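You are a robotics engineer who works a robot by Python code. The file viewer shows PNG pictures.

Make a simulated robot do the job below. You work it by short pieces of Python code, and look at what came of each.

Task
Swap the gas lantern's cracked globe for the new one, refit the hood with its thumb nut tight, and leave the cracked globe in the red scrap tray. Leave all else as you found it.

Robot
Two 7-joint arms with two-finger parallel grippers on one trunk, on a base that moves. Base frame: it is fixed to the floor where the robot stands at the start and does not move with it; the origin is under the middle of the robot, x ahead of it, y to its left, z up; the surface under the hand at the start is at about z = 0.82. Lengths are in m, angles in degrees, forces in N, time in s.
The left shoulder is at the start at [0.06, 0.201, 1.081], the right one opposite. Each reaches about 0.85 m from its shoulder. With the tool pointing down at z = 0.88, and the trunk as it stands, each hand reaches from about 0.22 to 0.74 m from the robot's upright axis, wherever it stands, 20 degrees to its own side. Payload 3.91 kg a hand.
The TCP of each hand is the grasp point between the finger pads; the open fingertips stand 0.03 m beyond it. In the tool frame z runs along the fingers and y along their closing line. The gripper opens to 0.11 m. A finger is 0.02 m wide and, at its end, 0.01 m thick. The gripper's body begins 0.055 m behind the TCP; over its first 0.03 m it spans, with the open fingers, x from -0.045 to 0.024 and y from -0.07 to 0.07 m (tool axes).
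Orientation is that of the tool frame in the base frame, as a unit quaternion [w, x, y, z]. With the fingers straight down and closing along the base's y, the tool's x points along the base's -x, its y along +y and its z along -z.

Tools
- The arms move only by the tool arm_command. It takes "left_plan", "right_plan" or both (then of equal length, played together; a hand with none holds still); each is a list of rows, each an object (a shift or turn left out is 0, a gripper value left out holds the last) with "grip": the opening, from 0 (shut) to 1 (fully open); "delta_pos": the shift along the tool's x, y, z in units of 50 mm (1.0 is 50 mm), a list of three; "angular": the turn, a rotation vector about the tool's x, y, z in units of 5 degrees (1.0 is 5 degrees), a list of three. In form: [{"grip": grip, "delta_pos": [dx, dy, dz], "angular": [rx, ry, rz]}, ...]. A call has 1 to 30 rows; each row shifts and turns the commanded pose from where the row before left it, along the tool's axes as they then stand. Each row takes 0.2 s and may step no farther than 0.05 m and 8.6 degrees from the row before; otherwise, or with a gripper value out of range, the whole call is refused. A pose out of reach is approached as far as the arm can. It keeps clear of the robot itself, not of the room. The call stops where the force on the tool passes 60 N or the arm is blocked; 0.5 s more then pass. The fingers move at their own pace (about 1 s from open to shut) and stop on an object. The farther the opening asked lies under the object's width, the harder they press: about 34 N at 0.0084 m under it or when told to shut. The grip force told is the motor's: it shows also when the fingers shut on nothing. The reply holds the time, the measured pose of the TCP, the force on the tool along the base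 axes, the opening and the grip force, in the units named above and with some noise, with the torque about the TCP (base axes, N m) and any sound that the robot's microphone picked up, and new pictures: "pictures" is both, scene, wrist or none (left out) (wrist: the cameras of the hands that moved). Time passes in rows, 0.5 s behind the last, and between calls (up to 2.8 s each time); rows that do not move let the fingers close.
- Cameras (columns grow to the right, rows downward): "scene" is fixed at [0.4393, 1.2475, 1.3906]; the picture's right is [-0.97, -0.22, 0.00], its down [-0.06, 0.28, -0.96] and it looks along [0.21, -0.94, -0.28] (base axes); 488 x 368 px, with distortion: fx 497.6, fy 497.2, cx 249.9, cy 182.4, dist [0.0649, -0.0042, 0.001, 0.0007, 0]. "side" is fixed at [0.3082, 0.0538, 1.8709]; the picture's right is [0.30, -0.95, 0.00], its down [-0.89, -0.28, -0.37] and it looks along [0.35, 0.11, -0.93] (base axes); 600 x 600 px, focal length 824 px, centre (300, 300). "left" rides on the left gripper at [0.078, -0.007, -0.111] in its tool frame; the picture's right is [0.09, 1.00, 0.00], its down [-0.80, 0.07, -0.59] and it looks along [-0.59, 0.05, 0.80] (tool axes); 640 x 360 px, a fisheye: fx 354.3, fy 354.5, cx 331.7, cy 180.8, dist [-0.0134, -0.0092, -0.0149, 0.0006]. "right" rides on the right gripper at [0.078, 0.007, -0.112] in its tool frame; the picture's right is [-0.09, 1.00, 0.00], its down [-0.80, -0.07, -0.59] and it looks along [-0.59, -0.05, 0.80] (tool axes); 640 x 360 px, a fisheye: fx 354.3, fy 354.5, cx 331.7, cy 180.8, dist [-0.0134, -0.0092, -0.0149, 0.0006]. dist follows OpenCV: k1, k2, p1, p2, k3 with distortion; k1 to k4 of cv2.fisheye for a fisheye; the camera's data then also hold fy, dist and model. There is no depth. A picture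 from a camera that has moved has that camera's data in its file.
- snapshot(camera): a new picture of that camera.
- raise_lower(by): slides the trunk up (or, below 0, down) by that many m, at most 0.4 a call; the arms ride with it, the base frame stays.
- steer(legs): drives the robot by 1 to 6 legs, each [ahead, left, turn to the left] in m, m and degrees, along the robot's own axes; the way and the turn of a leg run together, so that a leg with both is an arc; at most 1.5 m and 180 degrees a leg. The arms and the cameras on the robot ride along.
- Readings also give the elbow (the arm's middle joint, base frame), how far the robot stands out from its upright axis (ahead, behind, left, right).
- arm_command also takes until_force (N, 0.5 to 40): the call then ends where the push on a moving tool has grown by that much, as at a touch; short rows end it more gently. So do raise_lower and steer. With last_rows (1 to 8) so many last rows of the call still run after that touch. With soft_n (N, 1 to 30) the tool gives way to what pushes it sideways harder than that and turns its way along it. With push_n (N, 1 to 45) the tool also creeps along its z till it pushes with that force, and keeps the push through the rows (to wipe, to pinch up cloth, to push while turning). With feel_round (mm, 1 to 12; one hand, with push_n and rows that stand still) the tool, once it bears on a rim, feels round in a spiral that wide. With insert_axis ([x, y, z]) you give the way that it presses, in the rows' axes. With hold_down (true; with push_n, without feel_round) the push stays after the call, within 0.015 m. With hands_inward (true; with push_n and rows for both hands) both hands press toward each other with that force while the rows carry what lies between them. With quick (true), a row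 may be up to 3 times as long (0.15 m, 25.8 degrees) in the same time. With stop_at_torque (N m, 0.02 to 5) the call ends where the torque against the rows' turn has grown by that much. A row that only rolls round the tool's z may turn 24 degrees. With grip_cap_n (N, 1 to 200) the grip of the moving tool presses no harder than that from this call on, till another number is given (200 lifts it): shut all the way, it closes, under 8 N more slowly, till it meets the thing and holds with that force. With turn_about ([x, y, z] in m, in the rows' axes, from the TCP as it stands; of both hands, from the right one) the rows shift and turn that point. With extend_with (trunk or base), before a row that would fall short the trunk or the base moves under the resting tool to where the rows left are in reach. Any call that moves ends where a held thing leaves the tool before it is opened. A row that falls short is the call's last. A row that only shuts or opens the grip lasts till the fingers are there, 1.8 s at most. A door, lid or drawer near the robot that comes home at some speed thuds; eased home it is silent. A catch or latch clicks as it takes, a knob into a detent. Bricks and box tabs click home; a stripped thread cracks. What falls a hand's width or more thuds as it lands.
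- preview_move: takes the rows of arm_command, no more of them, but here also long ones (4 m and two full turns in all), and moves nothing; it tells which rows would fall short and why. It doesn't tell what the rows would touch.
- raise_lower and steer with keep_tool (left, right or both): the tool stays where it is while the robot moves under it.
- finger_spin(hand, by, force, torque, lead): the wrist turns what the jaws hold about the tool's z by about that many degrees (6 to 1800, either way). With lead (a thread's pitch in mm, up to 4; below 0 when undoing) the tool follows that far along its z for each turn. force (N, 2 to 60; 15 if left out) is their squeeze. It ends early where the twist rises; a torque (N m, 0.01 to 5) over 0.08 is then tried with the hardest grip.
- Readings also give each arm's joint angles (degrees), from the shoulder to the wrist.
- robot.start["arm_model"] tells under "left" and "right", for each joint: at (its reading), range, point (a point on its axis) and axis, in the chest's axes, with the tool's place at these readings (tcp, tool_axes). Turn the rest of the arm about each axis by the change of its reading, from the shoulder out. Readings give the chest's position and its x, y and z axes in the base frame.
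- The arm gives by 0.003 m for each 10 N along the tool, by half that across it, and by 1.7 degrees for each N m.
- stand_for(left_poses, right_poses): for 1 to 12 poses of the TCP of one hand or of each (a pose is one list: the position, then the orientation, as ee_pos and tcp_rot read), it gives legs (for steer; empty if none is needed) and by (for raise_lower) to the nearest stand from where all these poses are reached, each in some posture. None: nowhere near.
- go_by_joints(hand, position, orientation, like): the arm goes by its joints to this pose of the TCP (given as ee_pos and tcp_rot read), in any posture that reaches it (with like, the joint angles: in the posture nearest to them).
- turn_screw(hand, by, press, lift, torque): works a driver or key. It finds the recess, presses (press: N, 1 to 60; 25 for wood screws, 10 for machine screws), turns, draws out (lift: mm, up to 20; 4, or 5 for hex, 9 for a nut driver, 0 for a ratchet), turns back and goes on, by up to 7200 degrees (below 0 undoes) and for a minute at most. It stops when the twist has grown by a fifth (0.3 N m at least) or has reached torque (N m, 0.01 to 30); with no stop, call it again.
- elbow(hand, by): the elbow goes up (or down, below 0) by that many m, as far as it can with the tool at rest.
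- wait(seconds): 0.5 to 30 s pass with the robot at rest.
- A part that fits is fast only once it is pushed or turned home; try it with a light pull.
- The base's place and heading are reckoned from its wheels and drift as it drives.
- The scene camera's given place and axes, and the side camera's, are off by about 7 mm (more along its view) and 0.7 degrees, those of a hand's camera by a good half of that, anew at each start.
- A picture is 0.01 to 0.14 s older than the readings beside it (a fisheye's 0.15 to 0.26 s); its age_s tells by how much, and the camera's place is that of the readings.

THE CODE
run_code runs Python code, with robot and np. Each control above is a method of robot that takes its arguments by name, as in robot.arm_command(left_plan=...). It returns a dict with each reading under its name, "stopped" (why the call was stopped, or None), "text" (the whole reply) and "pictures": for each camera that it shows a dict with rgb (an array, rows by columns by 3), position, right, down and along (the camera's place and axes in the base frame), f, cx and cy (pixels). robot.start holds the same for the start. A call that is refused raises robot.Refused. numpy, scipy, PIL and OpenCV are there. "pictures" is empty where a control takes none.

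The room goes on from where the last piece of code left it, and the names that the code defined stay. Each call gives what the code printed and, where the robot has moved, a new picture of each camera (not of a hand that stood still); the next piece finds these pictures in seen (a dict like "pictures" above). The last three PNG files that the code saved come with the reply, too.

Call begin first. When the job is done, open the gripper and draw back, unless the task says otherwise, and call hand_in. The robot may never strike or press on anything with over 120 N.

Request:
begin()

```text
The code runs in /workdir/runs/start0.
time_s: 0.0
left_ee_pos: [0.3535, 0.2726, 1.2161]
left_tcp_rot: [-0.001, 0.0, 1.0, 0.0]
left_wrist_force: [-0.6, 0.4, 0.0]
left_moment: [-0.05, -0.01, -0.01]
left_grip_width: 0.1098
left_gripper_force: 0.1
left_joint angles: [0.7, -2.7, 10.1, 91.4, -19.4, 94.4, 8.4]
left_elbow: [0.0449, 0.314, 1.3967]
right_ee_pos: [0.4445, -0.0313, 1.1953]
right_tcp_rot: [0.0, 0.001, 1.0, 0.0]
right_wrist_force: [-0.1, 0.3, -0.2]
right_moment: [0.03, 0.02, 0.01]
right_grip_width: 0.1098
right_gripper_force: 0.1
right_joint angles: [-55.5, 31.5, -33.3, 71.8, -1.5, 89.8, 25.0]
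right_elbow: [0.163, -0.1661, 1.4025]
trunk travel left (down, up): [-0.525, 0.065]
robot x, y, heading: [0.0009, -0.0006, 0.2]
stands out: [0.494, 0.287, 0.383, 0.297]
chest position: [0.0004, -0.0003, 1.081]
chest axes: [[1.0, 0.0, -0.0013], [0.0, 1.0, -0.0007], [0.0013, 0.0007, 1.0]]
at 0 s; pictures: scene, right, left, side
```

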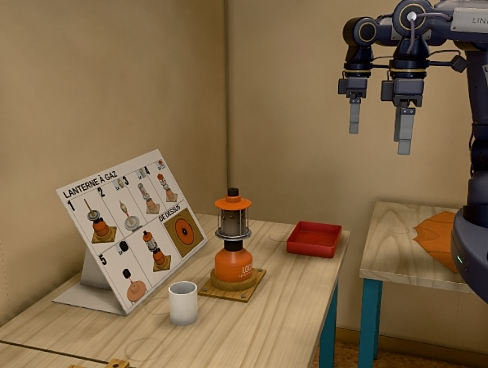

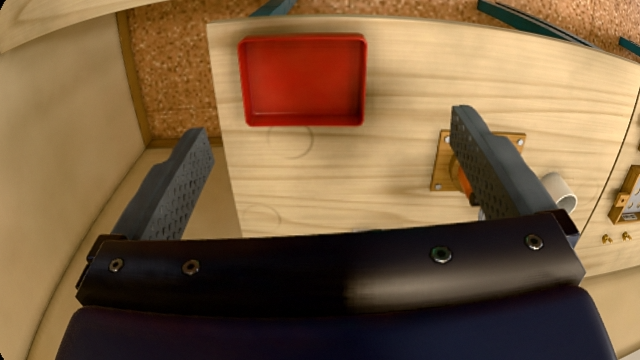

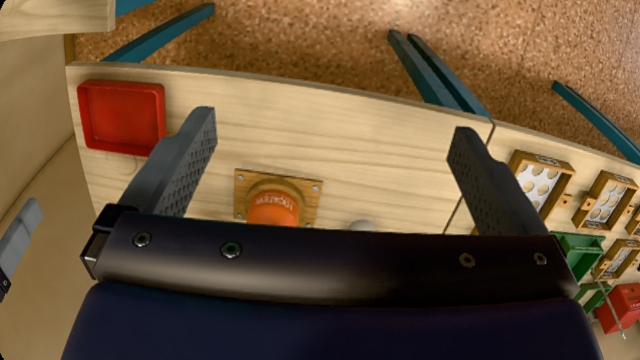

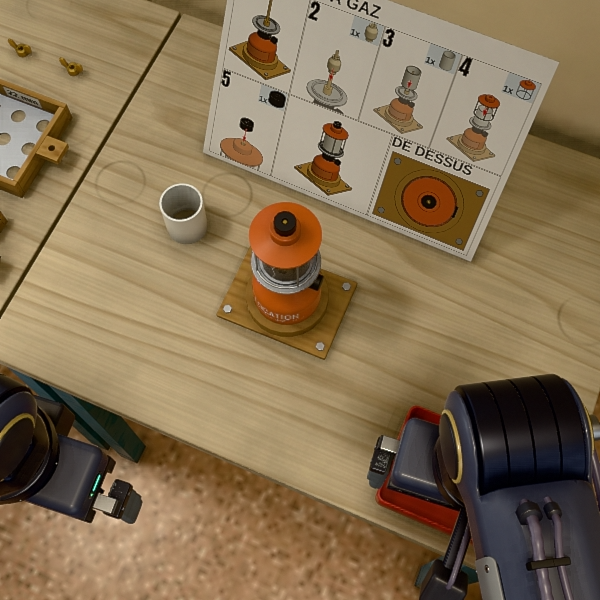

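```python
from PIL import Image
import cv2
print(robot.start.keys())
P=robot.start['pictures']
for k,v in P.items():
    print(k,{a:(b if a!='rgb' else b.shape) for a,b in v.items()})
def crop(rgb,box,s,name):
    im=Image.fromarray(rgb).crop(box)
    im=im.resize((int(im.width*s),int(im.height*s)),Image.BICUBIC); im.save(name)
crop(P['side']['rgb'],(190,0,570,270),3,'a.png')
crop(P['side']['rgb'],(140,160,380,380),4,'b.png')
crop(P['scene']['rgb'],(40,130,360,340),3.5,'c.png')
print(robot.start['arm_model'])
```

```text
dict_keys(['stopped', 'text', 'time_s', 'left_ee_pos', 'left_tcp_rot', 'left_wrist_force', 'left_moment', 'left_grip_width', 'left_gripper_force', 'left_joint angles', 'left_elbow', 'right_ee_pos', 'right_tcp_rot', 'right_wrist_force', 'right_moment', 'right_grip_width', 'right_gripper_force', 'right_joint angles', 'right_elbow', 'trunk travel left (down, up)', 'robot x, y, heading', 'stands out', 'chest position', 'chest axes', 'pictures', 'arm_model'])
scene {'position': array([0.4393, 1.2475, 1.3906]), 'right': array([-0.975 , -0.2222,  0.    ]), 'down': array([-0.063 ,  0.2762, -0.959 ]), 'along': array([ 0.2131, -0.935 , -0.2833]), 'f': 497.6, 'cx': 249.9, 'cy': 182.4, 'fy': 497.2, 'dist': array([ 0.0649, -0.0042,  0.001 ,  0.0007,  0.    ]), 'model': 'radial', 'age_s': 0.122, 'rgb': (368, 488, 3)}
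right {'position': array([ 0.3668, -0.0237,  1.3054]), 'right': array([ 8.710e-02,  9.962e-01, -5.000e-04]), 'down': array([ 0.8013, -0.0697,  0.5942]), 'along': array([ 0.5919, -0.0522, -0.8043]), 'f': 354.3, 'cx': 331.7, 'cy': 180.8, 'fy': 354.5, 'dist': array([-0.0134, -0.0092, -0.0149,  0.0006]), 'model': 'fisheye', 'age_s': 0.233, 'rgb': (360, 640, 3)}
left {'position': array([0.2752, 0.2659, 1.3284]), 'right': array([-8.780e-02,  9.961e-01,  4.000e-04]), 'down': array([0.8019, 0.0704, 0.5933]), 'along': array([ 0.591 ,  0.0523, -0.805 ]), 'f': 354.3, 'cx': 331.7, 'cy': 180.8, 'fy': 354.5, 'dist': array([-0.0134, -0.0092, -0.0149,  0.0006]), 'model': 'fisheye', 'age_s': 0.225, 'rgb': (360, 640, 3)}
side {'position': array([0.3082, 0.0538, 1.8709]), 'right': array([ 0.3046, -0.9525,  0.    ]), 'down': array([-0.8858, -0.2833, -0.3676]), 'along': array([ 0.3501,  0.112 , -0.93  ]), 'f': 824.2, 'cx': 300.0, 'cy': 300.0, 'age_s': 0.109, 'rgb': (600, 600, 3)}
{'left': {'at': [0.72, -2.75, 10.11, 91.4, -19.36, 94.42, 8.39], 'range': [[-129.0, 129.0], [-84.0, 118.0], [-147.0, 147.0], [2.0, 152.0], [-164.0, 164.0], [-115.0, 115.0], [-172.0, 172.0]], 'point': [[0.0588, 0.1456, -0.1508], [0.0586, 0.2007, 0.0004], [0.0536, 0.2353, 0.0956], [0.0419, 0.316, 0.3177], [0.1404, 0.3015, 0.3256], [0.3496, 0.2706, 0.3422], [0.3498, 0.2707, 0.2722]], 'axis': [[-0.0013, 0.3423, 0.9396], [-0.0121, 0.9395, -0.3423], [0.0492, -0.3413, -0.9387], [0.1635, 0.9299, -0.3295], [-0.9862, 0.1455, -0.0785], [0.1459, 0.9893, 0.001], [-0.0016, -0.0007, 1.0]], 'slides': [False, False, False, False, False, False, False], 'tcp': [0.35, 0.2708, 0.1372], 'tool_axes': [[-1.0, 0.0, -0.0016], [0.0, 1.0, 0.0007], [0.0016, 0.0007, -1.0]]}, 'right': {'at': [-55.49, 31.46, -33.32, 71.77, -1.47, 89.83, 25.01], 'range':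 [[-129.0, 129.0], [-84.0, 118.0], [-147.0, 147.0], [2.0, 152.0], [-164.0, 164.0], [-115.0, 115.0], [-172.0, 172.0]], 'point': [[0.0588, -0.1469, -0.151], [0.0586, -0.2021, 0.0002], [0.0884, -0.1909, 0.0964], [0.1581, -0.1647, 0.321], [0.2485, -0.1224, 0.3209], [0.4407, -0.0326, 0.3207], [0.4409, -0.0326, 0.2507]], 'axis': [[0.0013, 0.3435, -0.9392], [-0.8243, 0.532, 0.1935], [0.2944, 0.1108, 0.9493], [-0.4231, 0.9057, 0.0255], [0.906, 0.4233, -0.0009], [-0.4233, 0.906, -0.0002], [0.0019, 0.0007, -1.0]], 'slides': [False, False, False, False, False, False, False], 'tcp': [0.4411, -0.0325, 0.1157], 'tool_axes': [[-1.0, -0.0005, -0.0019], [-0.0005, 1.0, 0.0007], [0.0019, 0.0007, -1.0]]}}
at 0 s; pictures: a.png, b.png, c.png
```

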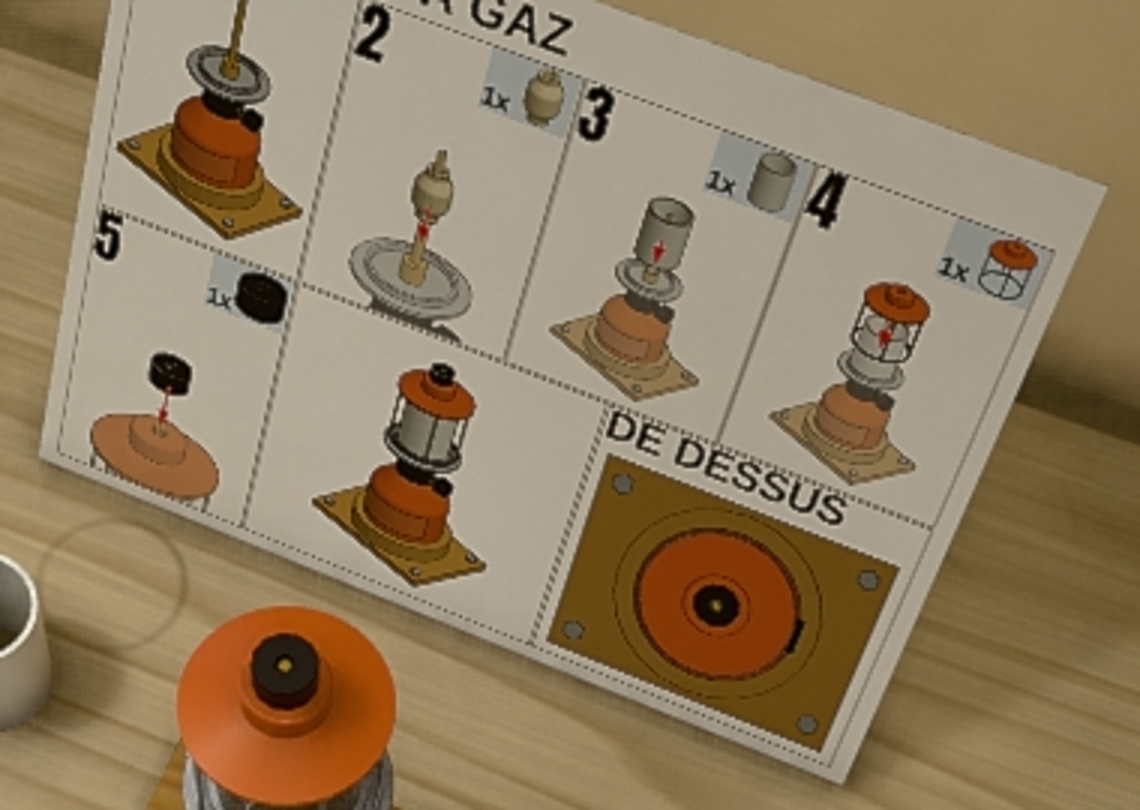

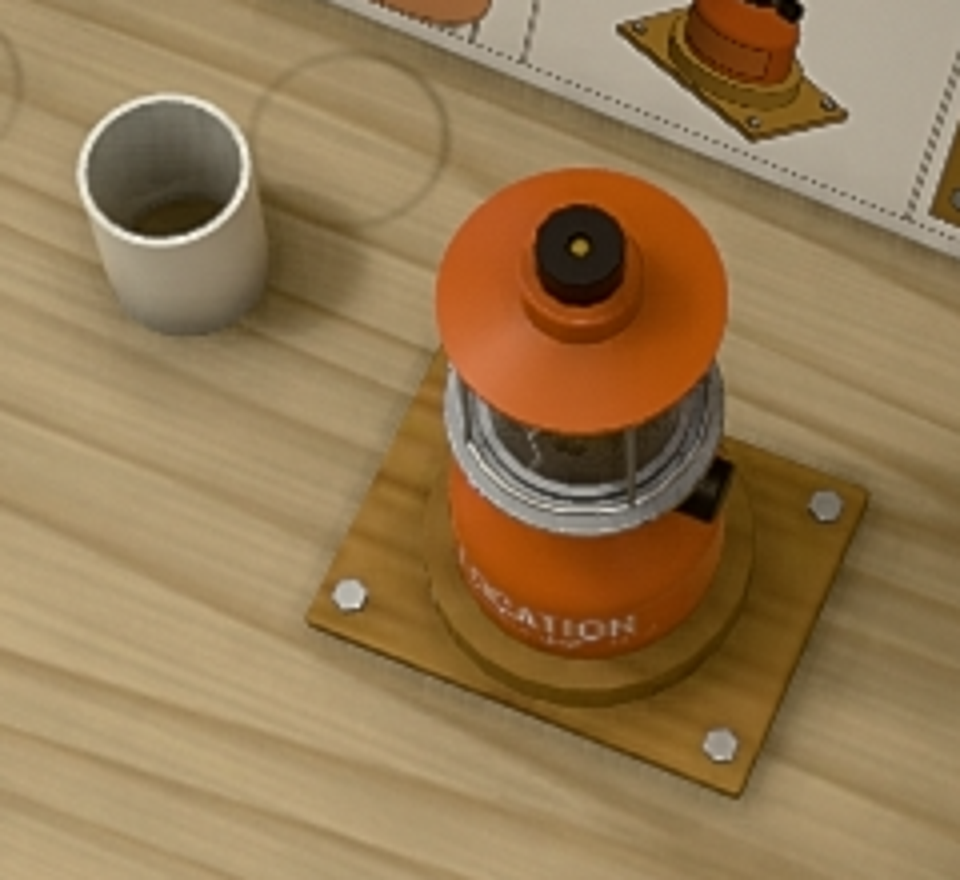

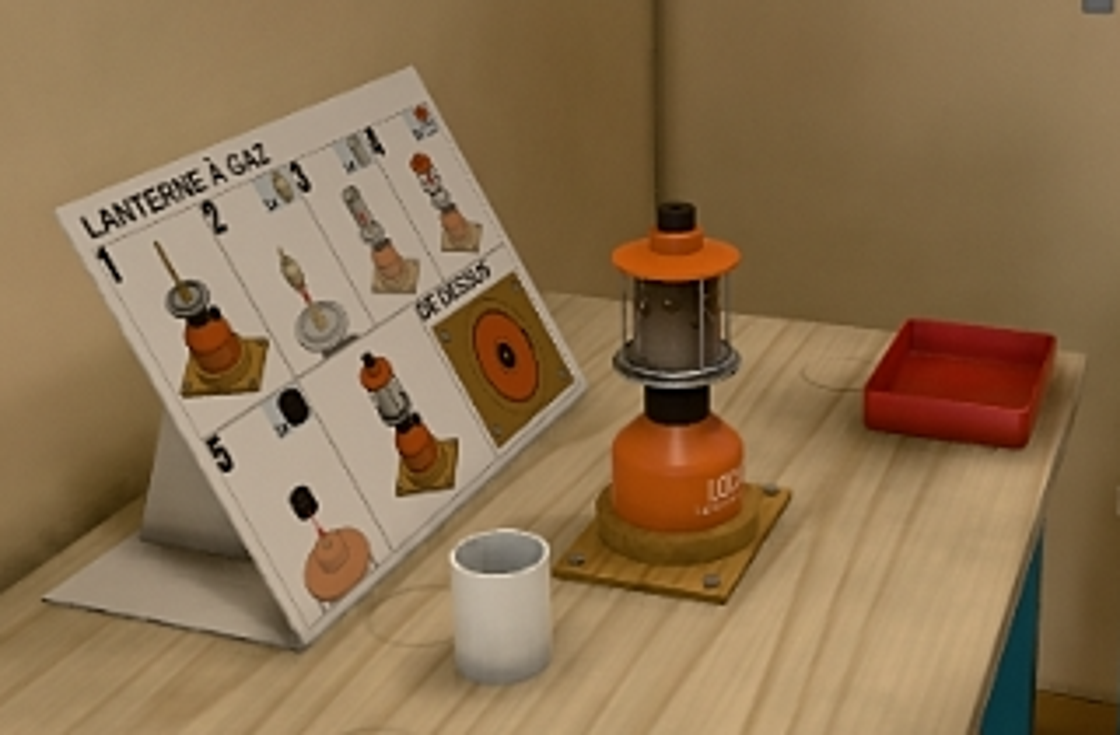

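```python
from scipy.spatial.transform import Rotation as Rot
def K_(c): return np.array([[c['f'],0,c['cx']],[0,c.get('fy',c['f']),c['cy']],[0,0,1.]])
def Rc(c): return np.array([c['right'],c['down'],c['along']]).T
def ray(c,u,v):
    p=np.array([[[u,v]]],float); m=c.get('model')
    if m=='fisheye': x=cv2.fisheye.undistortPoints(p,K_(c),np.array(c['dist'],float))[0,0]
    elif m=='radial': x=cv2.undistortPoints(p,K_(c),np.array(c['dist'],float))[0,0]
    else: x=np.array([(u-c['cx'])/c['f'],(v-c['cy'])/c['f']])
    d=Rc(c)@np.array([x[0],x[1],1]); return np.array(c['position']),d/np.linalg.norm(d)
def proj(c,X):
    X=np.atleast_2d(X).astype(float); q=(X-np.array(c['position']))@Rc(c); m=c.get('model')
    if m=='fisheye': return cv2.fisheye.projectPoints(q[:,None,:].copy(),np.zeros(3),np.zeros(3),K_(c),np.array(c['dist'],float))[0][:,0]
    if m=='radial': return cv2.projectPoints(q,np.zeros(3),np.zeros(3),K_(c),np.array(c['dist'],float))[0][:,0]
    return np.c_[c['f']*q[:,0]/q[:,2]+c['cx'],c['f']*q[:,1]/q[:,2]+c['cy']]
def onz(c,u,v,z):
    o,d=ray(c,u,v); return o+d*(z-o[2])/d[2]
def tri(obs):
    A=np.zeros((3,3));b=np.zeros(3);R=[]
    for c,u,v in obs:
        o,d=ray(c,u,v);M=np.eye(3)-np.outer(d,d);A+=M;b+=M@o;R.append((M,o))
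    X=np.linalg.solve(A,b); return X,[round(float(np.linalg.norm(M@(X-o))),4) for M,o in R]
np.set_printoptions(precision=4,suppress=True)
S=P['side'];C=P['scene']
def sb(x,y): return (S,140+x/4-.5,160+y/4-.5)
def sc(x,y): return (C,40+x/3.5-.5,130+y/3.5-.5)
print('nut top',tri([sb(580,246),sc(677,207)]))
print('globe top',tri([sb(165,167),sc(500,552)]))
print('bolt near-left',tri([sb(350,595),sc(711,580)]))
print('bolt near-right',tri([sb(720,745),sc(769,488)]))
print('plate corner',tri([sb(308,622),sc(726,600)]))
print('hood rim',tri([sb(581,300),sc(676,258)]))
for p in [(80,167),(251,167)]: print(onz(*sb(*p),0.9))
for p in [(437,298),(727,298)]: print(onz(*sb(*p),1.03))
for p in [(536,246),(625,246)]: print(onz(*sb(*p),1.06))
R_=P['right']
for p in [(239,36),(366,34),(363,125),(246,126)]: print('tray',onz(R_,*p,0.85))
for p in [(866,400),(1030,412),(1057,337),(912,320)]: print('tray',onz(*sc(*p),0.85))
```

```text
nut top (array([0.7103, 0.199 , 1.052 ]), [0.0084, 0.0084])
globe top (array([0.7751, 0.3711, 0.8861]), [0.008, 0.008])
bolt near-left (array([0.6696, 0.2714, 0.8263]), [0.0093, 0.0093])
bolt near-right (array([0.6584, 0.1355, 0.8262]), [0.0109, 0.0109])
plate corner (array([0.6575, 0.2828, 0.8202]), [0.0089, 0.0089])
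hood rim (array([0.7109, 0.1994, 1.017 ]), [0.0086, 0.0086])
[0.7513 0.3917 0.9   ]
[0.7686 0.3375 0.9   ]
[0.6837 0.2349 1.03  ]
[0.7087 0.1566 1.03  ]
[0.6936 0.2077 1.06  ]
[0.701  0.1844 1.06  ]
tray [ 0.4561 -0.1539  0.85  ]
tray [0.4719 0.0112 0.85  ]
tray [0.606  0.0006 0.85  ]
tray [ 0.5911 -0.1703  0.85  ]
tray [0.6183 0.0121 0.85  ]
tray [0.4938 0.0062 0.85  ]
tray [ 0.4816 -0.1557  0.85  ]
tray [ 0.6057 -0.1679  0.85  ]
at 0 s; pictures: none, as the robot has not moved
```

```python
for p in [(0,360),(200,450),(400,540)]: print('edge',onz(S,*p,0.82))
for p in [(350,232),(335,290),(318,366)]: print('edge scene',onz(C,*p,0.82))
for p in [(361,270),(376,202),(470,287)]: print('other table',onz(C,*p,0.82))
for p in [(452,250),(466,150),(475,290)]:
    o,d=ray(C,*p); print('trunk',o+d*(0-o[1])/d[1])
L=P['left']
for p in [(150,60),(210,8),(395,35),(450,108)]: print('legs',onz(L,*p,0.0))
crop(C['rgb'],(300,0,488,368),3,'a.png')
print(robot.stand_for(left_poses=[[0.71,0.2,1.18,0,0,1,0],[0.71,0.2,1.0,0,0,1,0],[0.775,0.37,0.88,0,0,1,0],[0.775,0.37,1.12,0,0,1,0],[0.54,-0.08,0.9,0,0,1,0]]))
```

```text
edge [0.5001 0.535  0.82  ]
edge [0.4684 0.2393 0.82  ]
edge [ 0.439  -0.0334  0.82  ]
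edge scene [ 0.4566 -0.1875  0.82  ]
edge scene [0.4787 0.1831 0.82  ]
edge scene [0.4917 0.4692 0.82  ]
other table [0.4212 0.0639 0.82  ]
other table [ 0.3766 -0.4956  0.82  ]
other table [0.1736 0.093  0.82  ]
trunk [0.2037 0.     0.87  ]
trunk [0.2002 0.     1.1271]
trunk [0.1399 0.     0.7673]
legs [ 0.692 -0.46   0.   ]
legs [ 0.4818 -0.1779  0.    ]
legs [0.5476 0.5306 0.    ]
legs [0.8242 0.8189 0.    ]
{'stopped': None, 'text': 'legs: [[0.225, 0.15, 0.0], [0.0, 0.0, -15.0]]\nby: 0.0', 'legs': [[0.225, 0.15, 0.0], [0.0, 0.0, -15.0]], 'by': 0.0, 'pictures': {}}
at 0 s; pictures: scene, side, a.png
```

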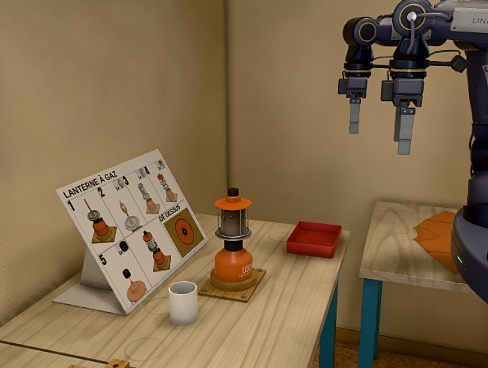

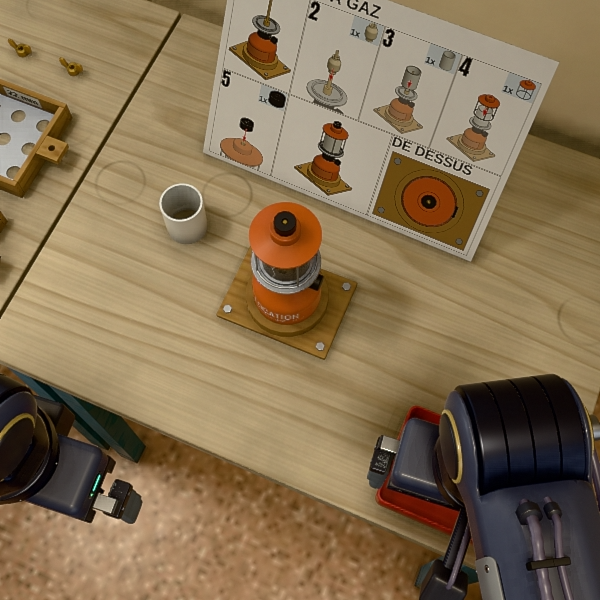

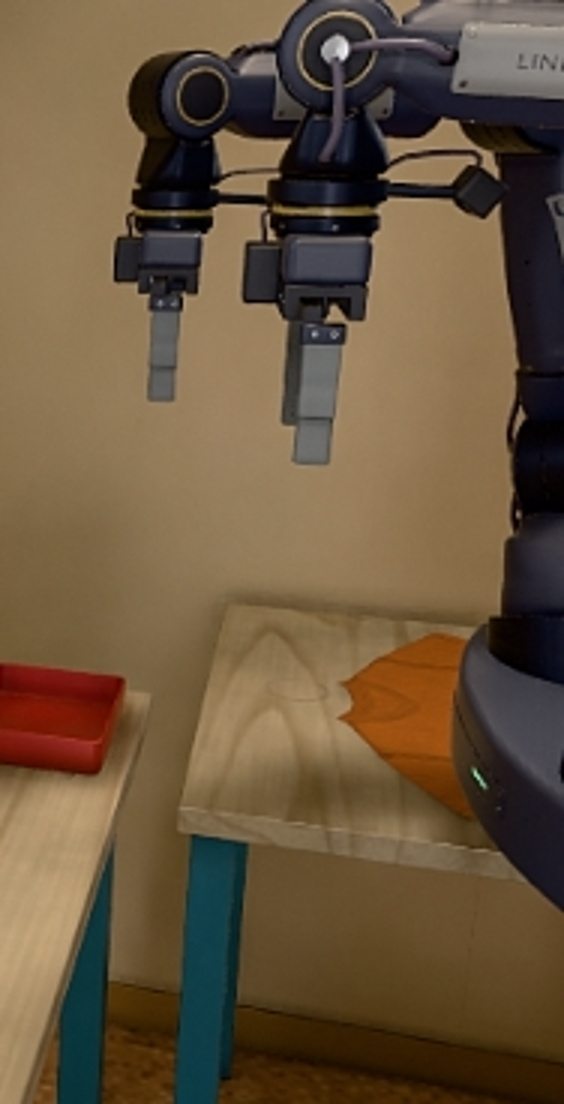

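```python
r=robot.steer(legs=[[0.16,0.10,0]],until_force=15)
print(r['text'])
```

```text
time_s: 4.3
left_ee_pos: [0.5125, 0.3718, 1.2149]
left_tcp_rot: [-0.002, 0.002, 1.0, -0.002]
left_wrist_force: [-0.1, 0.6, 0.6]
left_moment: [0.0, 0.0, 0.03]
left_grip_width: 0.1098
left_gripper_force: 0.0
left_joint angles: [0.7, -2.7, 10.1, 91.4, -19.3, 94.4, 8.4]
left_elbow: [0.2009, 0.418, 1.399]
right_ee_pos: [0.6017, 0.0685, 1.1946]
right_tcp_rot: [-0.001, 0.002, 1.0, -0.001]
right_wrist_force: [0.2, -0.1, -0.9]
right_moment: [0.01, -0.02, 0.0]
right_grip_width: 0.1098
right_gripper_force: 0.1
right_joint angles: [-55.5, 31.5, -33.3, 71.7, -1.5, 89.9, 25.0]
right_elbow: [0.3191, -0.0639, 1.4022]
trunk travel left (down, up): [-0.525, 0.065]
robot x, y, heading: [0.1565, 0.0992, -0.3]
stands out: [0.495, 0.287, 0.384, 0.297]
chest position: [0.1587, 0.1014, 1.0805]
chest axes: [[1.0, -0.0044, -0.0016], [0.0044, 1.0, -0.0007], [0.0016, 0.0007, 1.0]]
at 4 s; pictures: scene, right, left, side
```

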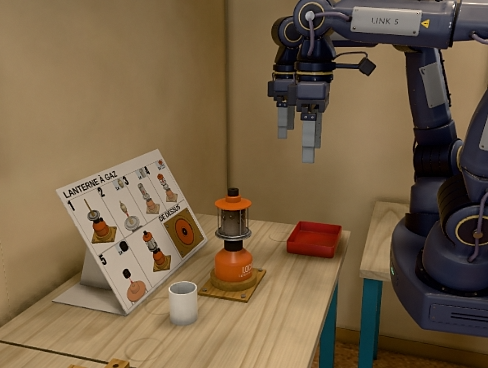

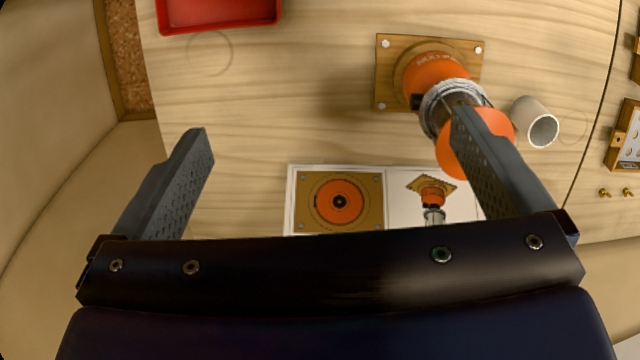

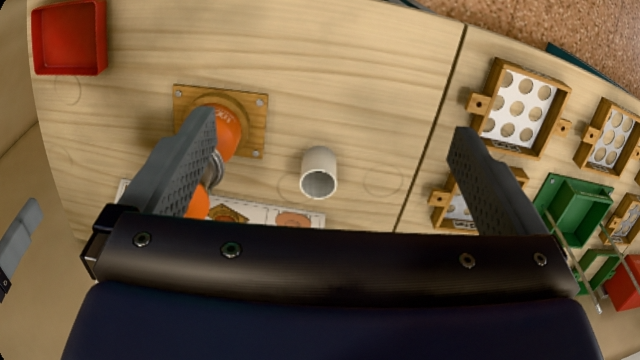

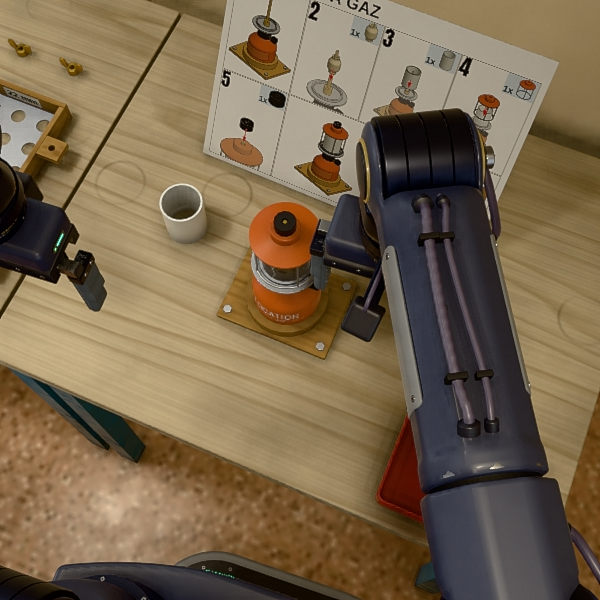

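```python
ST={'r':r}
def q2R(q): return Rot.from_quat([q[1],q[2],q[3],q[0]])
def R2q(R):
    q=R.as_quat(); return [q[3],q[0],q[1],q[2]]
DOWN=q2R([0,0,1,0])
def yaw(a): return Rot.from_euler('z',a,degrees=True)*DOWN
def pose(h):
    r=ST['r']; return np.array(r[h+'_ee_pos']),q2R(r[h+'_tcp_rot'])
def brief(r,h):
    p=np.array(r[h+'_ee_pos']);R=q2R(r[h+'_tcp_rot'])
    print(h,'t',r['time_s'],'p',p,'rv',np.round((R*DOWN.inv()).as_rotvec(degrees=True),2),'F',r[h+'_wrist_force'],'M',r[h+'_moment'],'w',r[h+'_grip_width'],'gf',r[h+'_gripper_force'],'stop',r['stopped'])
    for l in r['text'].split('\n'):
        k=l.split(':')[0]
        if not(k.startswith('left_') or k.startswith('right_') or k in('time_s','trunk travel left (down, up)','robot x, y, heading','stands out','chest position','chest axes')): print('   >>',l)
def rows_to(p0,R0,p1,R1,step=0.03,ang=6,grip=None,n=None):
    rv=(R0.inv()*R1).as_rotvec()
    if n is None: n=max(1,int(np.ceil(np.linalg.norm(p1-p0)/step)),int(np.ceil(np.degrees(np.linalg.norm(rv))/ang)))
    rows=[]
    for i in range(n):
        Ri=R0*Rot.from_rotvec(rv*i/n)
        row={'delta_pos':(Ri.inv().apply((p1-p0)/n)/0.05).tolist(),'angular':(np.degrees(rv/n)/5).tolist()}
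        if grip is not None: row['grip']=grip
        rows.append(row)
    return rows
def cmd(h,rows,quiet=False,**k):
    r=robot.arm_command(**{h+'_plan':rows},**k); ST['r']=r
    if not quiet or r['stopped']: brief(r,h)
    return r
def move(h,p=None,R=None,step=0.03,ang=6,grip=None,n=None,quiet=False,**k):
    p0,R0=pose(h)
    p1=p0 if p is None else np.array(p,float); R1=R0 if R is None else R
    rows=rows_to(p0,R0,p1,R1,step,ang,grip,n)
    for i in range(0,len(rows),30):
        r=cmd(h,rows[i:i+30],quiet=quiet,**k)
        if r['stopped']: break
    return r
def rel(h,d,step=0.01,grip=None,quiet=False,**k):
    p0,R0=pose(h); return cmd(h,rows_to(p0,R0,p0+np.array(d,float),R0,step,6,grip),quiet=quiet,**k)
def snap(c):
    r=robot.snapshot(camera=c); return r['pictures'][c]
def wait(s,h=None):
    r=robot.wait(seconds=s); ST['r']=r
    if h: brief(r,h)
    return r
print(r['left_ee_pos'],r['left_tcp_rot'])
r=robot.raise_lower(by=0.04);ST['r']=r
move('right',[0.55,-0.15,1.22],DOWN)
print(robot.preview_move(left_plan=rows_to(*pose('left'),np.array([0.71,0.2,1.18]),DOWN))['text'])
move('left',[0.66,0.2,1.17],DOWN)
print(ST['r']['text'])
```

```text
[0.5125, 0.3718, 1.2149] [-0.002, 0.002, 1.0, -0.002]
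right t 7.9 p [ 0.5475 -0.1504  1.2222] rv [-0.11  0.11 -0.23] F [0.0, 0.4, -0.6] M [-0.02, -0.02, 0.01] w 0.1098 gf 0.1 stop None
   >> right joints allow a turn about the tool's z of: [230.0, -180.0]
every row is in reach
left t 10.2 p [0.6593 0.1985 1.1708] rv [ 0.11 -0.11  0.23] F [-0.4, 0.0, -0.1] M [0.02, 0.0, -0.01] w 0.1098 gf 0.0 stop None
   >> left joints allow a turn about the tool's z of: [220.0, -150.0]
time_s: 10.2
left_ee_pos: [0.6593, 0.1985, 1.1708]
left_tcp_rot: [0.001, -0.002, 1.0, 0.001]
left_wrist_force: [-0.4, 0.0, -0.1]
left_moment: [0.02, 0.0, -0.01]
left_grip_width: 0.1098
left_gripper_force: 0.0
left_joint angles: [-13.6, 31.8, 14.6, 74.1, -25.8, 85.1, 31.7]
left_elbow: [0.3895, 0.3607, 1.4065]
right_ee_pos: [0.5464, -0.1511, 1.2218]
right_tcp_rot: [-0.001, 0.002, 1.0, 0.0]
right_wrist_force: [0.0, 0.4, -0.5]
right_moment: [-0.02, -0.03, -0.03]
right_grip_width: 0.1098
right_gripper_force: 0.2
right_joint angles: [-47.0, 5.1, -39.7, 91.8, -16.7, 87.1, 8.6]
right_elbow: [0.2359, -0.1946, 1.4432]
left joints allow a turn about the tool's z of: [220.0, -150.0]
trunk travel left (down, up): [-0.565, 0.025]
robot x, y, heading: [0.1564, 0.0992, -0.2]
stands out: [0.553, 0.287, 0.337, 0.361]
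chest position: [0.159, 0.1, 1.1192]
chest axes: [[1.0, -0.0044, -0.0018], [0.0044, 1.0, 0.0003], [0.0018, -0.0003, 1.0]]
at 10 s; pictures: scene, right, left, side
```

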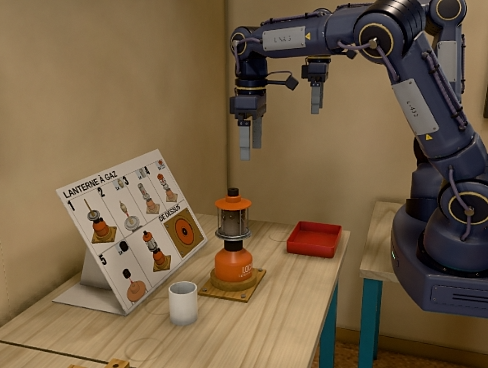

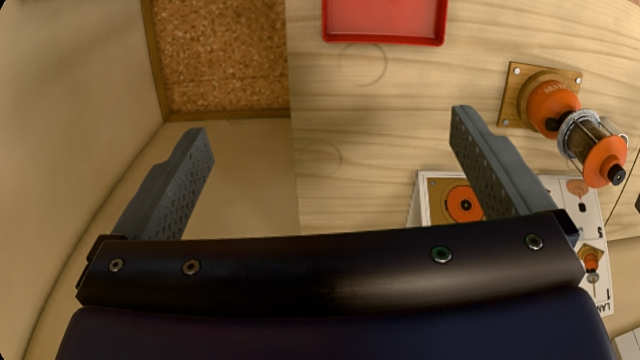

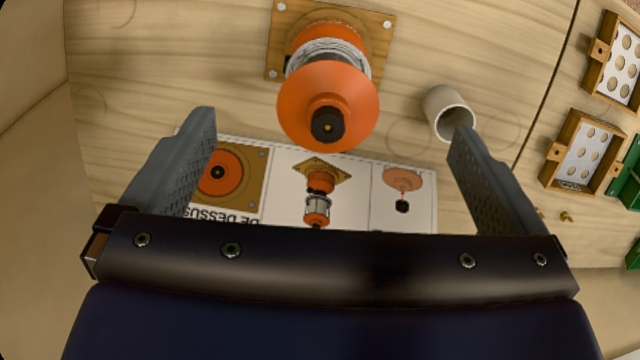

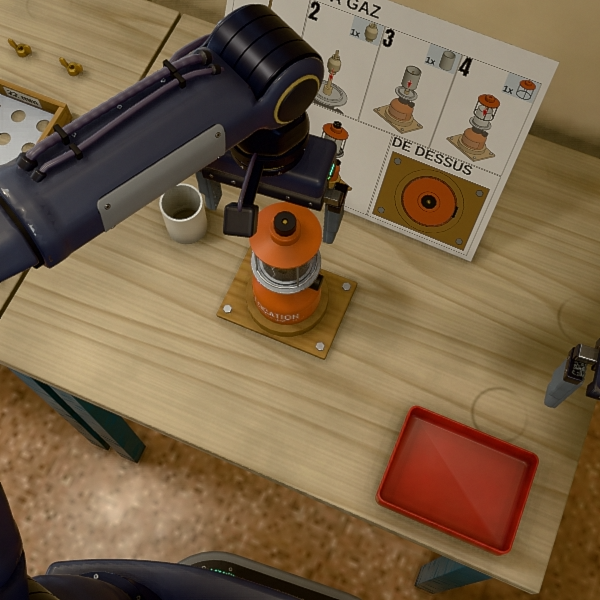

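```python
views=[]
def look(h,store=None):
    r=wait(0.5)
    rr=robot.snapshot(camera=h); c=rr['pictures'][h]
    p,R=pose(h)
    v={'c':c,'p':p,'R':R,'h':h}
    if store is not None: store.append(v)
    return v
look('left',views)
for p,a in [([0.70,0.2,1.12],0),([0.70,0.19,1.12],50),([0.71,0.19,1.12],100),([0.70,0.21,1.12],-50),([0.71,0.21,1.12],-100),([0.70,0.25,1.20],0)]:
    move('left',p,yaw(a),ang=8,quiet=True); v=look('left',views); print(v['p'],np.round((v['R']*DOWN.inv()).as_rotvec(degrees=True),2))
def sheet(ims,cols,name):
    h,w=ims[0].shape[:2]; rows=(len(ims)+cols-1)//cols
    A=np.zeros((rows*h,cols*w,3),np.uint8)
    for i,m in enumerate(ims): A[i//cols*h:i//cols*h+h,i%cols*w:i%cols*w+w]=m
    Image.fromarray(A).save(name)
sheet([v['c']['rgb'] for v in views],2,'a.png')
print(robot.snapshot(camera='left').keys())
```

```text
[0.6992 0.2005 1.1213] [ 0.23  0.   -0.23]
[0.7005 0.1894 1.1189] [-0.35  0.24 50.16]
[0.709  0.1897 1.1221] [ 0.13 -0.   99.49]
[0.7015 0.2107 1.1188] [  0.24   0.24 -49.54]
[0.709  0.2097 1.1199] [ -0.26   0.   -99.98]
[0.7011 0.2514 1.2017] [-0.23 -0.34 -0.11]
dict_keys(['stopped', 'text', 'taken', 'pictures'])
at 28 s; pictures: scene, left, side, a.png
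```

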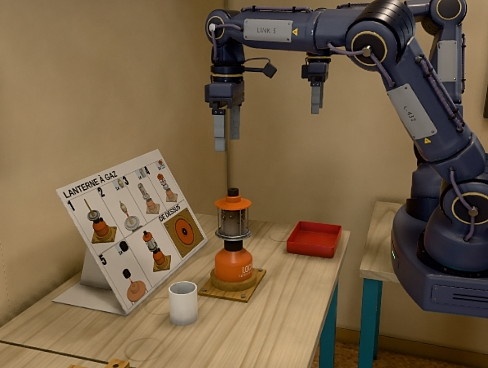

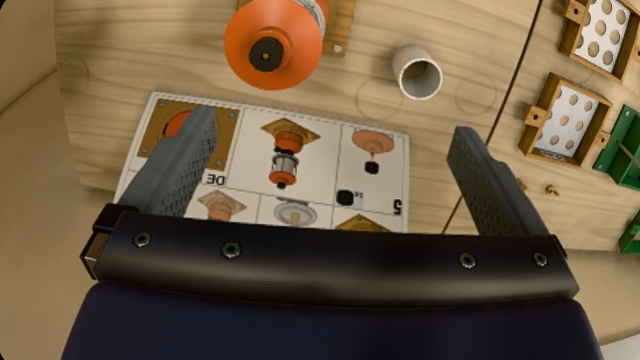

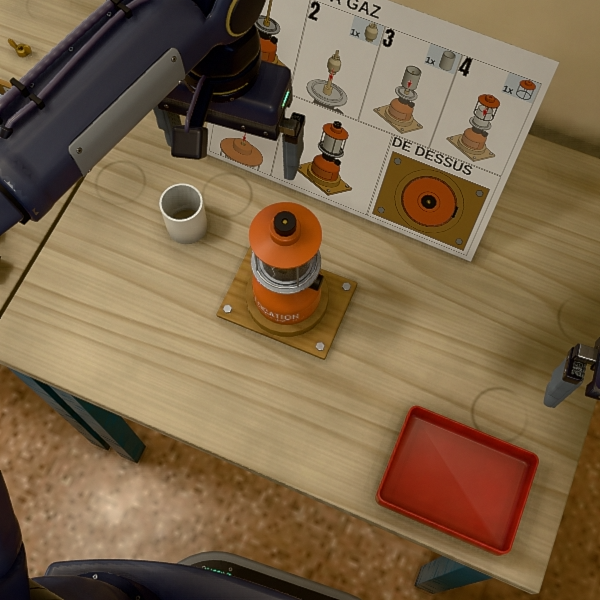

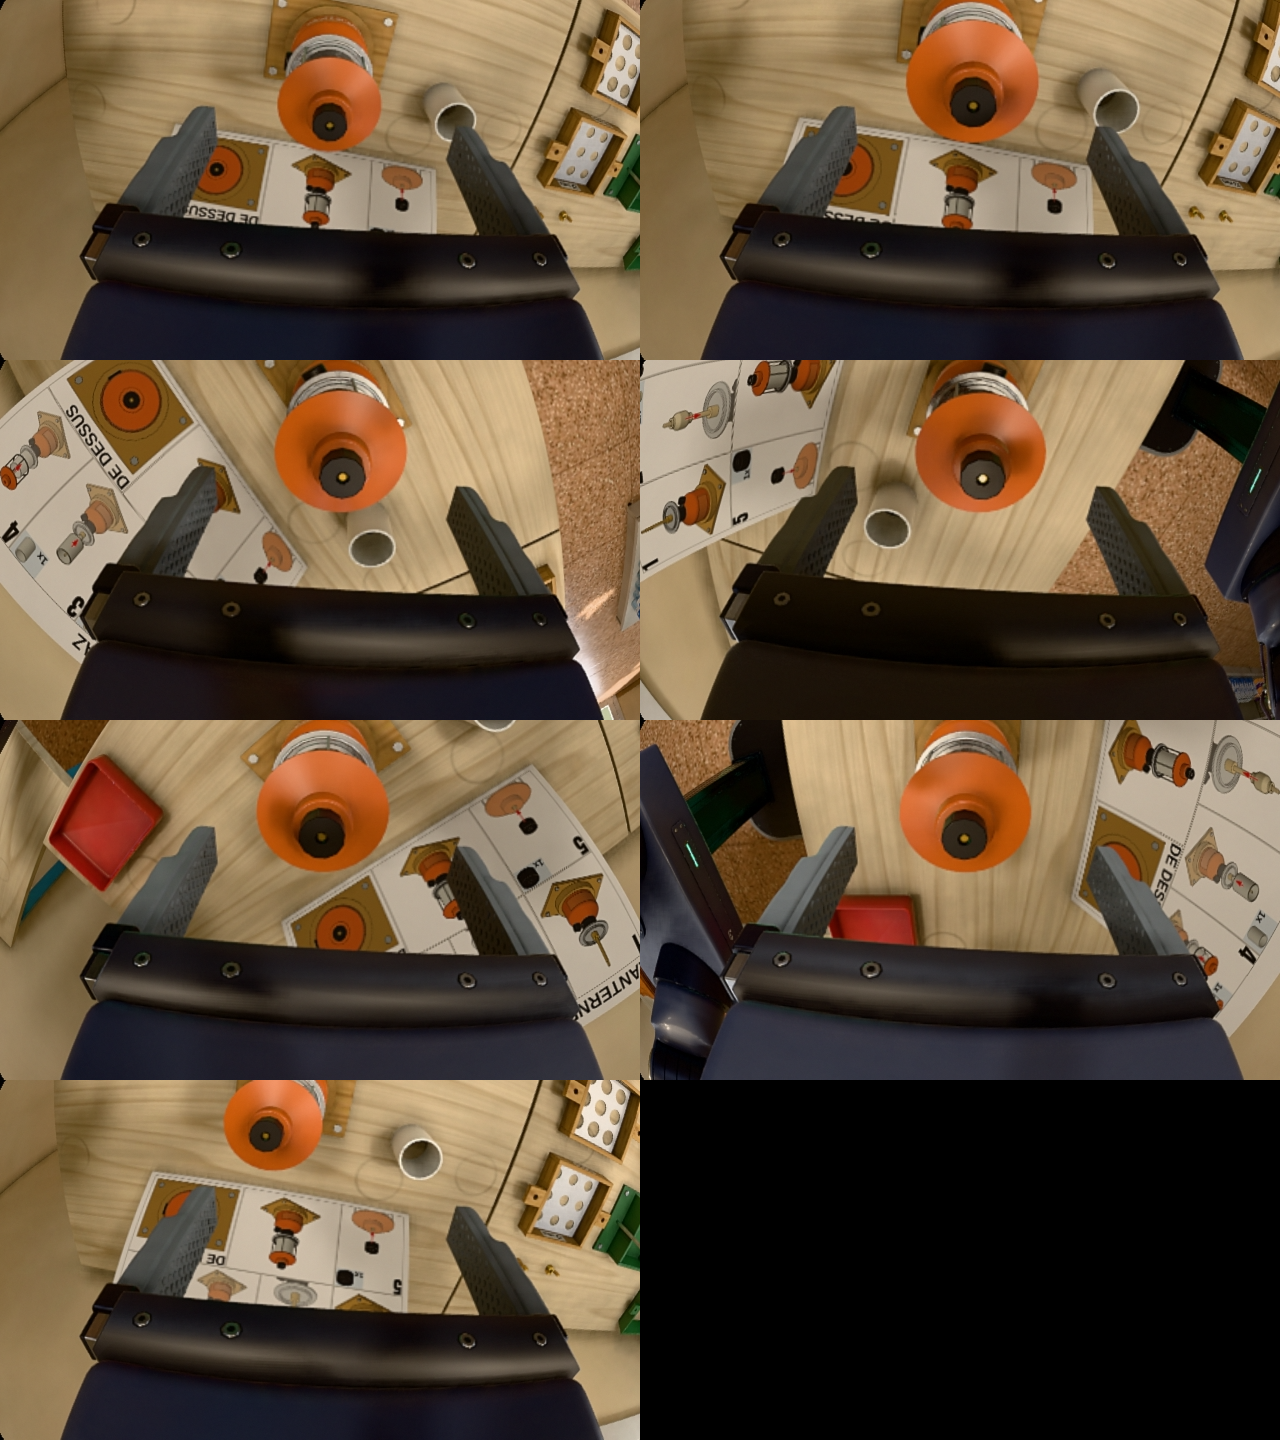

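```python
from scipy.optimize import least_squares
def blob(rgb,u,v,r=6):
    a=rgb[int(v)-r:int(v)+r+1,int(u)-r:int(u)+r+1].astype(float)
    g=a[...,0]+a[...,1]; g=np.clip(g-np.percentile(g,50)-15,0,None); g=np.minimum(g,0.5*g.max())
    yy,xx=np.mgrid[-r:r+1,-r:r+1]
    return int(u)+(g*xx).sum()/g.sum(),int(v)+(g*yy).sum()/g.sum()
tips=[(329,125),(333,105),(343,118),(343,118),(321,117),(324,118),(265,55)]
tips=[blob(v['c']['rgb'],*t) for v,t in zip(views,tips)]
print(np.array(tips))
print(tri([(v['c'],*t) for v,t in zip(views,tips)]))
for v in views:
    c=v['c']; print(v['R'].inv().apply(c['position']-v['p']), np.round((v['R'].inv()*Rot.from_matrix(Rc(c))).as_rotvec(degrees=True),2))
# features
def gmask(h):
    m=np.full((360,640),255,np.uint8)
    if h=='left': cv2.fillPoly(m,[np.array([(0,360),(70,250),(110,190),(150,130),(195,98),(222,100),(222,170),(200,210),(465,225),(440,160),(450,120),(478,120),(520,165),(570,225),(600,290),(640,360)])],0)
    else: cv2.fillPoly(m,[np.array([(0,360),(65,280),(95,225),(140,160),(185,120),(212,120),(222,160),(195,232),(475,212),(443,150),(445,98),(475,98),(525,140),(575,205),(600,280),(640,360)])],0)
    return m
sift=cv2.SIFT_create(contrastThreshold=0.02)
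def tracks(vs,thr=0.012):
    F=[]
    for v in vs:
        g=cv2.cvtColor(v['c']['rgb'],cv2.COLOR_RGB2GRAY); k,d=sift.detectAndCompute(g,gmask(v['h'])); F.append((np.array([x.pt for x in k])-0.25,d))
    par={}
    def fd(a):
        while par.setdefault(a,a)!=a: a=par[a]
        return a
    bf=cv2.BFMatcher()
    for i in range(len(vs)):
        for j in range(i+1,len(vs)):
            for m,n in bf.knnMatch(F[i][1],F[j][1],k=2):
                if m.distance<0.7*n.distance:
                    X,e=tri([(vs[i]['c'],*F[i][0][m.queryIdx]),(vs[j]['c'],*F[j][0][m.trainIdx])])
                    if max(e)<thr/2 and 0.78<X[2]<1.12: par[fd((i,m.queryIdx))]=fd((j,m.trainIdx))
    G={}
    for a in list(par): G.setdefault(fd(a),[]).append(a)
    T=[]
    for g in G.values():
        if len(set(i for i,_ in g))==len(g) and len(g)>=3: T.append([(i,*F[i][0][k]) for i,k in g])
    return T
T=tracks(views); print(len(T),sum(len(t) for t in T),np.bincount([o[0] for t in T for o in t]))
```

```text
[[329.4035 124.8282]
 [332.7782 105.2112]
 [342.325  116.5331]
 [342.3558 118.0008]
 [321.2696 116.3518]
 [323.9782 117.8564]
 [265.2208  55.4114]]
(array([0.702 , 0.2005, 1.0519]), [0.0008, 0.0014, 0.0008, 0.0019, 0.001, 0.0028, 0.0015])
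[ 0.077  -0.0076 -0.1114] [-29.43 -26.74  81.79]
[ 0.078 -0.007 -0.112] [-29.54 -27.14  81.92]
[ 0.0774 -0.0068 -0.112 ] [-29.4  -26.96  81.87]
[ 0.0777 -0.0074 -0.1111] [-29.57 -26.93  81.84]
[ 0.0795 -0.0074 -0.1108] [-29.59 -27.06  81.86]
[ 0.0785 -0.006  -0.1118] [-29.59 -26.99  81.94]
[ 0.0802 -0.0075 -0.1108] [-29.59 -26.94  81.82]
123 430 [ 91  89  30  34  52  34 100]
at 28 s; pictures: none, as the robot has not moved
```

```python
def corr(c,m,e=None):
    # m: mount correction in camera axes (t, rotvec)
    R=Rc(c); U,_,Vt=np.linalg.svd(R); R=U@Vt
    p=np.array(c['position'])+R@m[:3]; R2=R@Rot.from_rotvec(m[3:6]).as_matrix()
    if e is not None: p=p+e[:3]; R2=Rot.from_rotvec(e[3:]).as_matrix()@R2
    d=dict(c); d.update(position=p,right=R2[:,0],down=R2[:,1],along=R2[:,2]); return d
def bundle(vs,T):
    X0=np.array([tri([(vs[i]['c'],u,v) for i,u,v in t])[0] for t in T]); n=len(vs)
    idx=[[(k,o[1],o[2]) for k,t in enumerate(T) for o in t if o[0]==i] for i in range(n)]
    idx=[np.array(a) for a in idx]
    def f(x):
        m=x[:6];E=x[6:6+6*n].reshape(n,6);X=x[6+6*n:].reshape(-1,3);res=[]
        for i in range(n):
            if len(idx[i]): res.append(((proj(corr(vs[i]['c'],m,E[i]),X[idx[i][:,0].astype(int)])-idx[i][:,1:])/0.5).ravel())
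        res+= [m[:3]/0.004,m[3:]/0.008,(E[:,:3]/0.0008).ravel(),(E[:,3:]/0.003).ravel()]
        return np.concatenate(res)
    s=least_squares(f,np.r_[np.zeros(6+6*n),X0.ravel()],loss='soft_l1',x_scale=0.001,max_nfev=40)
    x=s.x; return x[:6],x[6:6+6*n].reshape(n,6),x[6+6*n:].reshape(-1,3),np.median(np.abs(s.fun))
TT=[[(i,*t) for i,t in enumerate(tips)]]*2+T
mL,E,X,e=bundle(views,TT)
print(mL[:3],np.degrees(mL[3:]),e); print(E); print(X[0])
tb=X[(X[:,2]<0.83)&(X[:,0]<0.85)]; print(tb[:,2])
for v,e_ in zip(views,E): v['cc']=corr(v['c'],mL,e_)
```

```text
[-0.0027 -0.0003 -0.0003] [-0.2902  0.2974  0.2055] 0.27192833956525686
[[-0.0002 -0.0002  0.0002  0.0004 -0.0008 -0.0011]
 [-0.0001  0.0002 -0.0007 -0.0005  0.0014  0.0007]
 [-0.0003  0.0003 -0.0001  0.0003  0.0007 -0.0002]
 [ 0.0004 -0.0005  0.0001 -0.0008  0.0008  0.0007]
 [ 0.0006 -0.0002  0.0004 -0.0008 -0.0003 -0.0007]
 [-0.0008  0.0002  0.0002  0.0009  0.0004 -0.001 ]
 [ 0.0002  0.0001 -0.0003  0.0001 -0.0022  0.0017]]
[0.7022 0.1998 1.0536]
[0.8122 0.8238 0.82   0.8194 0.8254 0.8187 0.8184 0.82   0.8201 0.8148
 0.8156 0.8282]
at 28 s; pictures: none, as the robot has not moved
```

```python
AX=np.array([0.7022,0.1998])
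def side_R(az,tilt): return Rot.from_euler('z',az,degrees=True)*Rot.from_euler('y',-tilt,degrees=True)*DOWN
Rs=side_R(90,62); print(Rs.as_matrix())
p0,R0=pose('right')
rows=rows_to(p0,R0,np.array([0.70,0.0,1.05]),Rs,0.03,6)
print(len(rows),robot.preview_move(right_plan=rows)['text'])
```

```text
[[-0.     -1.      0.    ]
 [-0.4695  0.      0.8829]
 [-0.8829  0.     -0.4695]]
18 every row is in reach
at 28 s; pictures: scene, side
```

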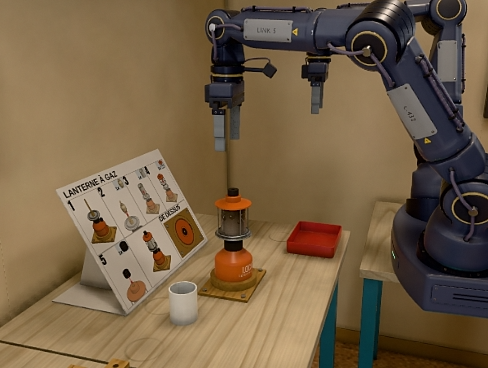

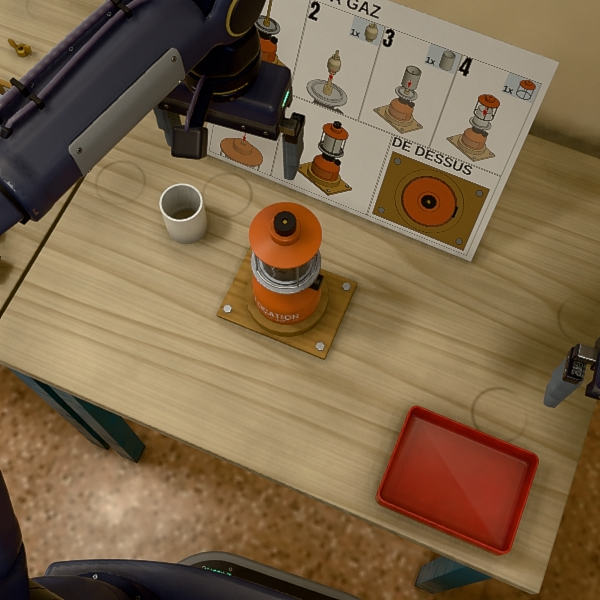

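```python
cmd('right',rows)
rviews=[]
v=look('right',rviews)
print(ST['r']['right_joint angles'],ST['r']['right_elbow'])
move('right',[0.70,0.05,1.03],Rs)
v=look('right',rviews)
def up(v,box,s,name,flip=True,marks=None):
    rgb=v['c']['rgb'] if 'c' in v else v['rgb']
    im=Image.fromarray(rgb).crop(box); im=im.resize((int(im.width*s),int(im.height*s)),Image.BICUBIC); a=np.array(im)
    if marks is not None:
        for u,w in marks: cv2.circle(a,(int(round((u+.5-box[0])*s)),int(round((w+.5-box[1])*s))),1,(0,255,0),-1)
    if flip: a=a[::-1,::-1]
    if name: Image.fromarray(a).save(name)
    return a
up(v,(200,0,460,250),4,'a.png');
```

```text
right t 31.9 p [0.6997 0.0003 1.0501] rv [ 48.23 -48.5   80.43] F [-1.1, 0.4, 0.2] M [0.04, -0.02, 0.04] w 0.1098 gf 0.0 stop None
   >> right joints allow a turn about the tool's z of: [300.0, -50.0]
[0.3, 45.2, -11.2, 82.8, 53.0, 71.7, -125.9] [0.4542, -0.1832, 1.3442]
right t 33.2 p [0.7002 0.0495 1.0283] rv [ 48.29 -48.42  80.52] F [-0.7, 0.2, 0.3] M [-0.03, -0.01, 0.01] w 0.1098 gf 0.1 stop None
   >> right joints allow a turn about the tool's z of: [300.0, -50.0]
at 34 s; pictures: scene, right, side, a.png
```

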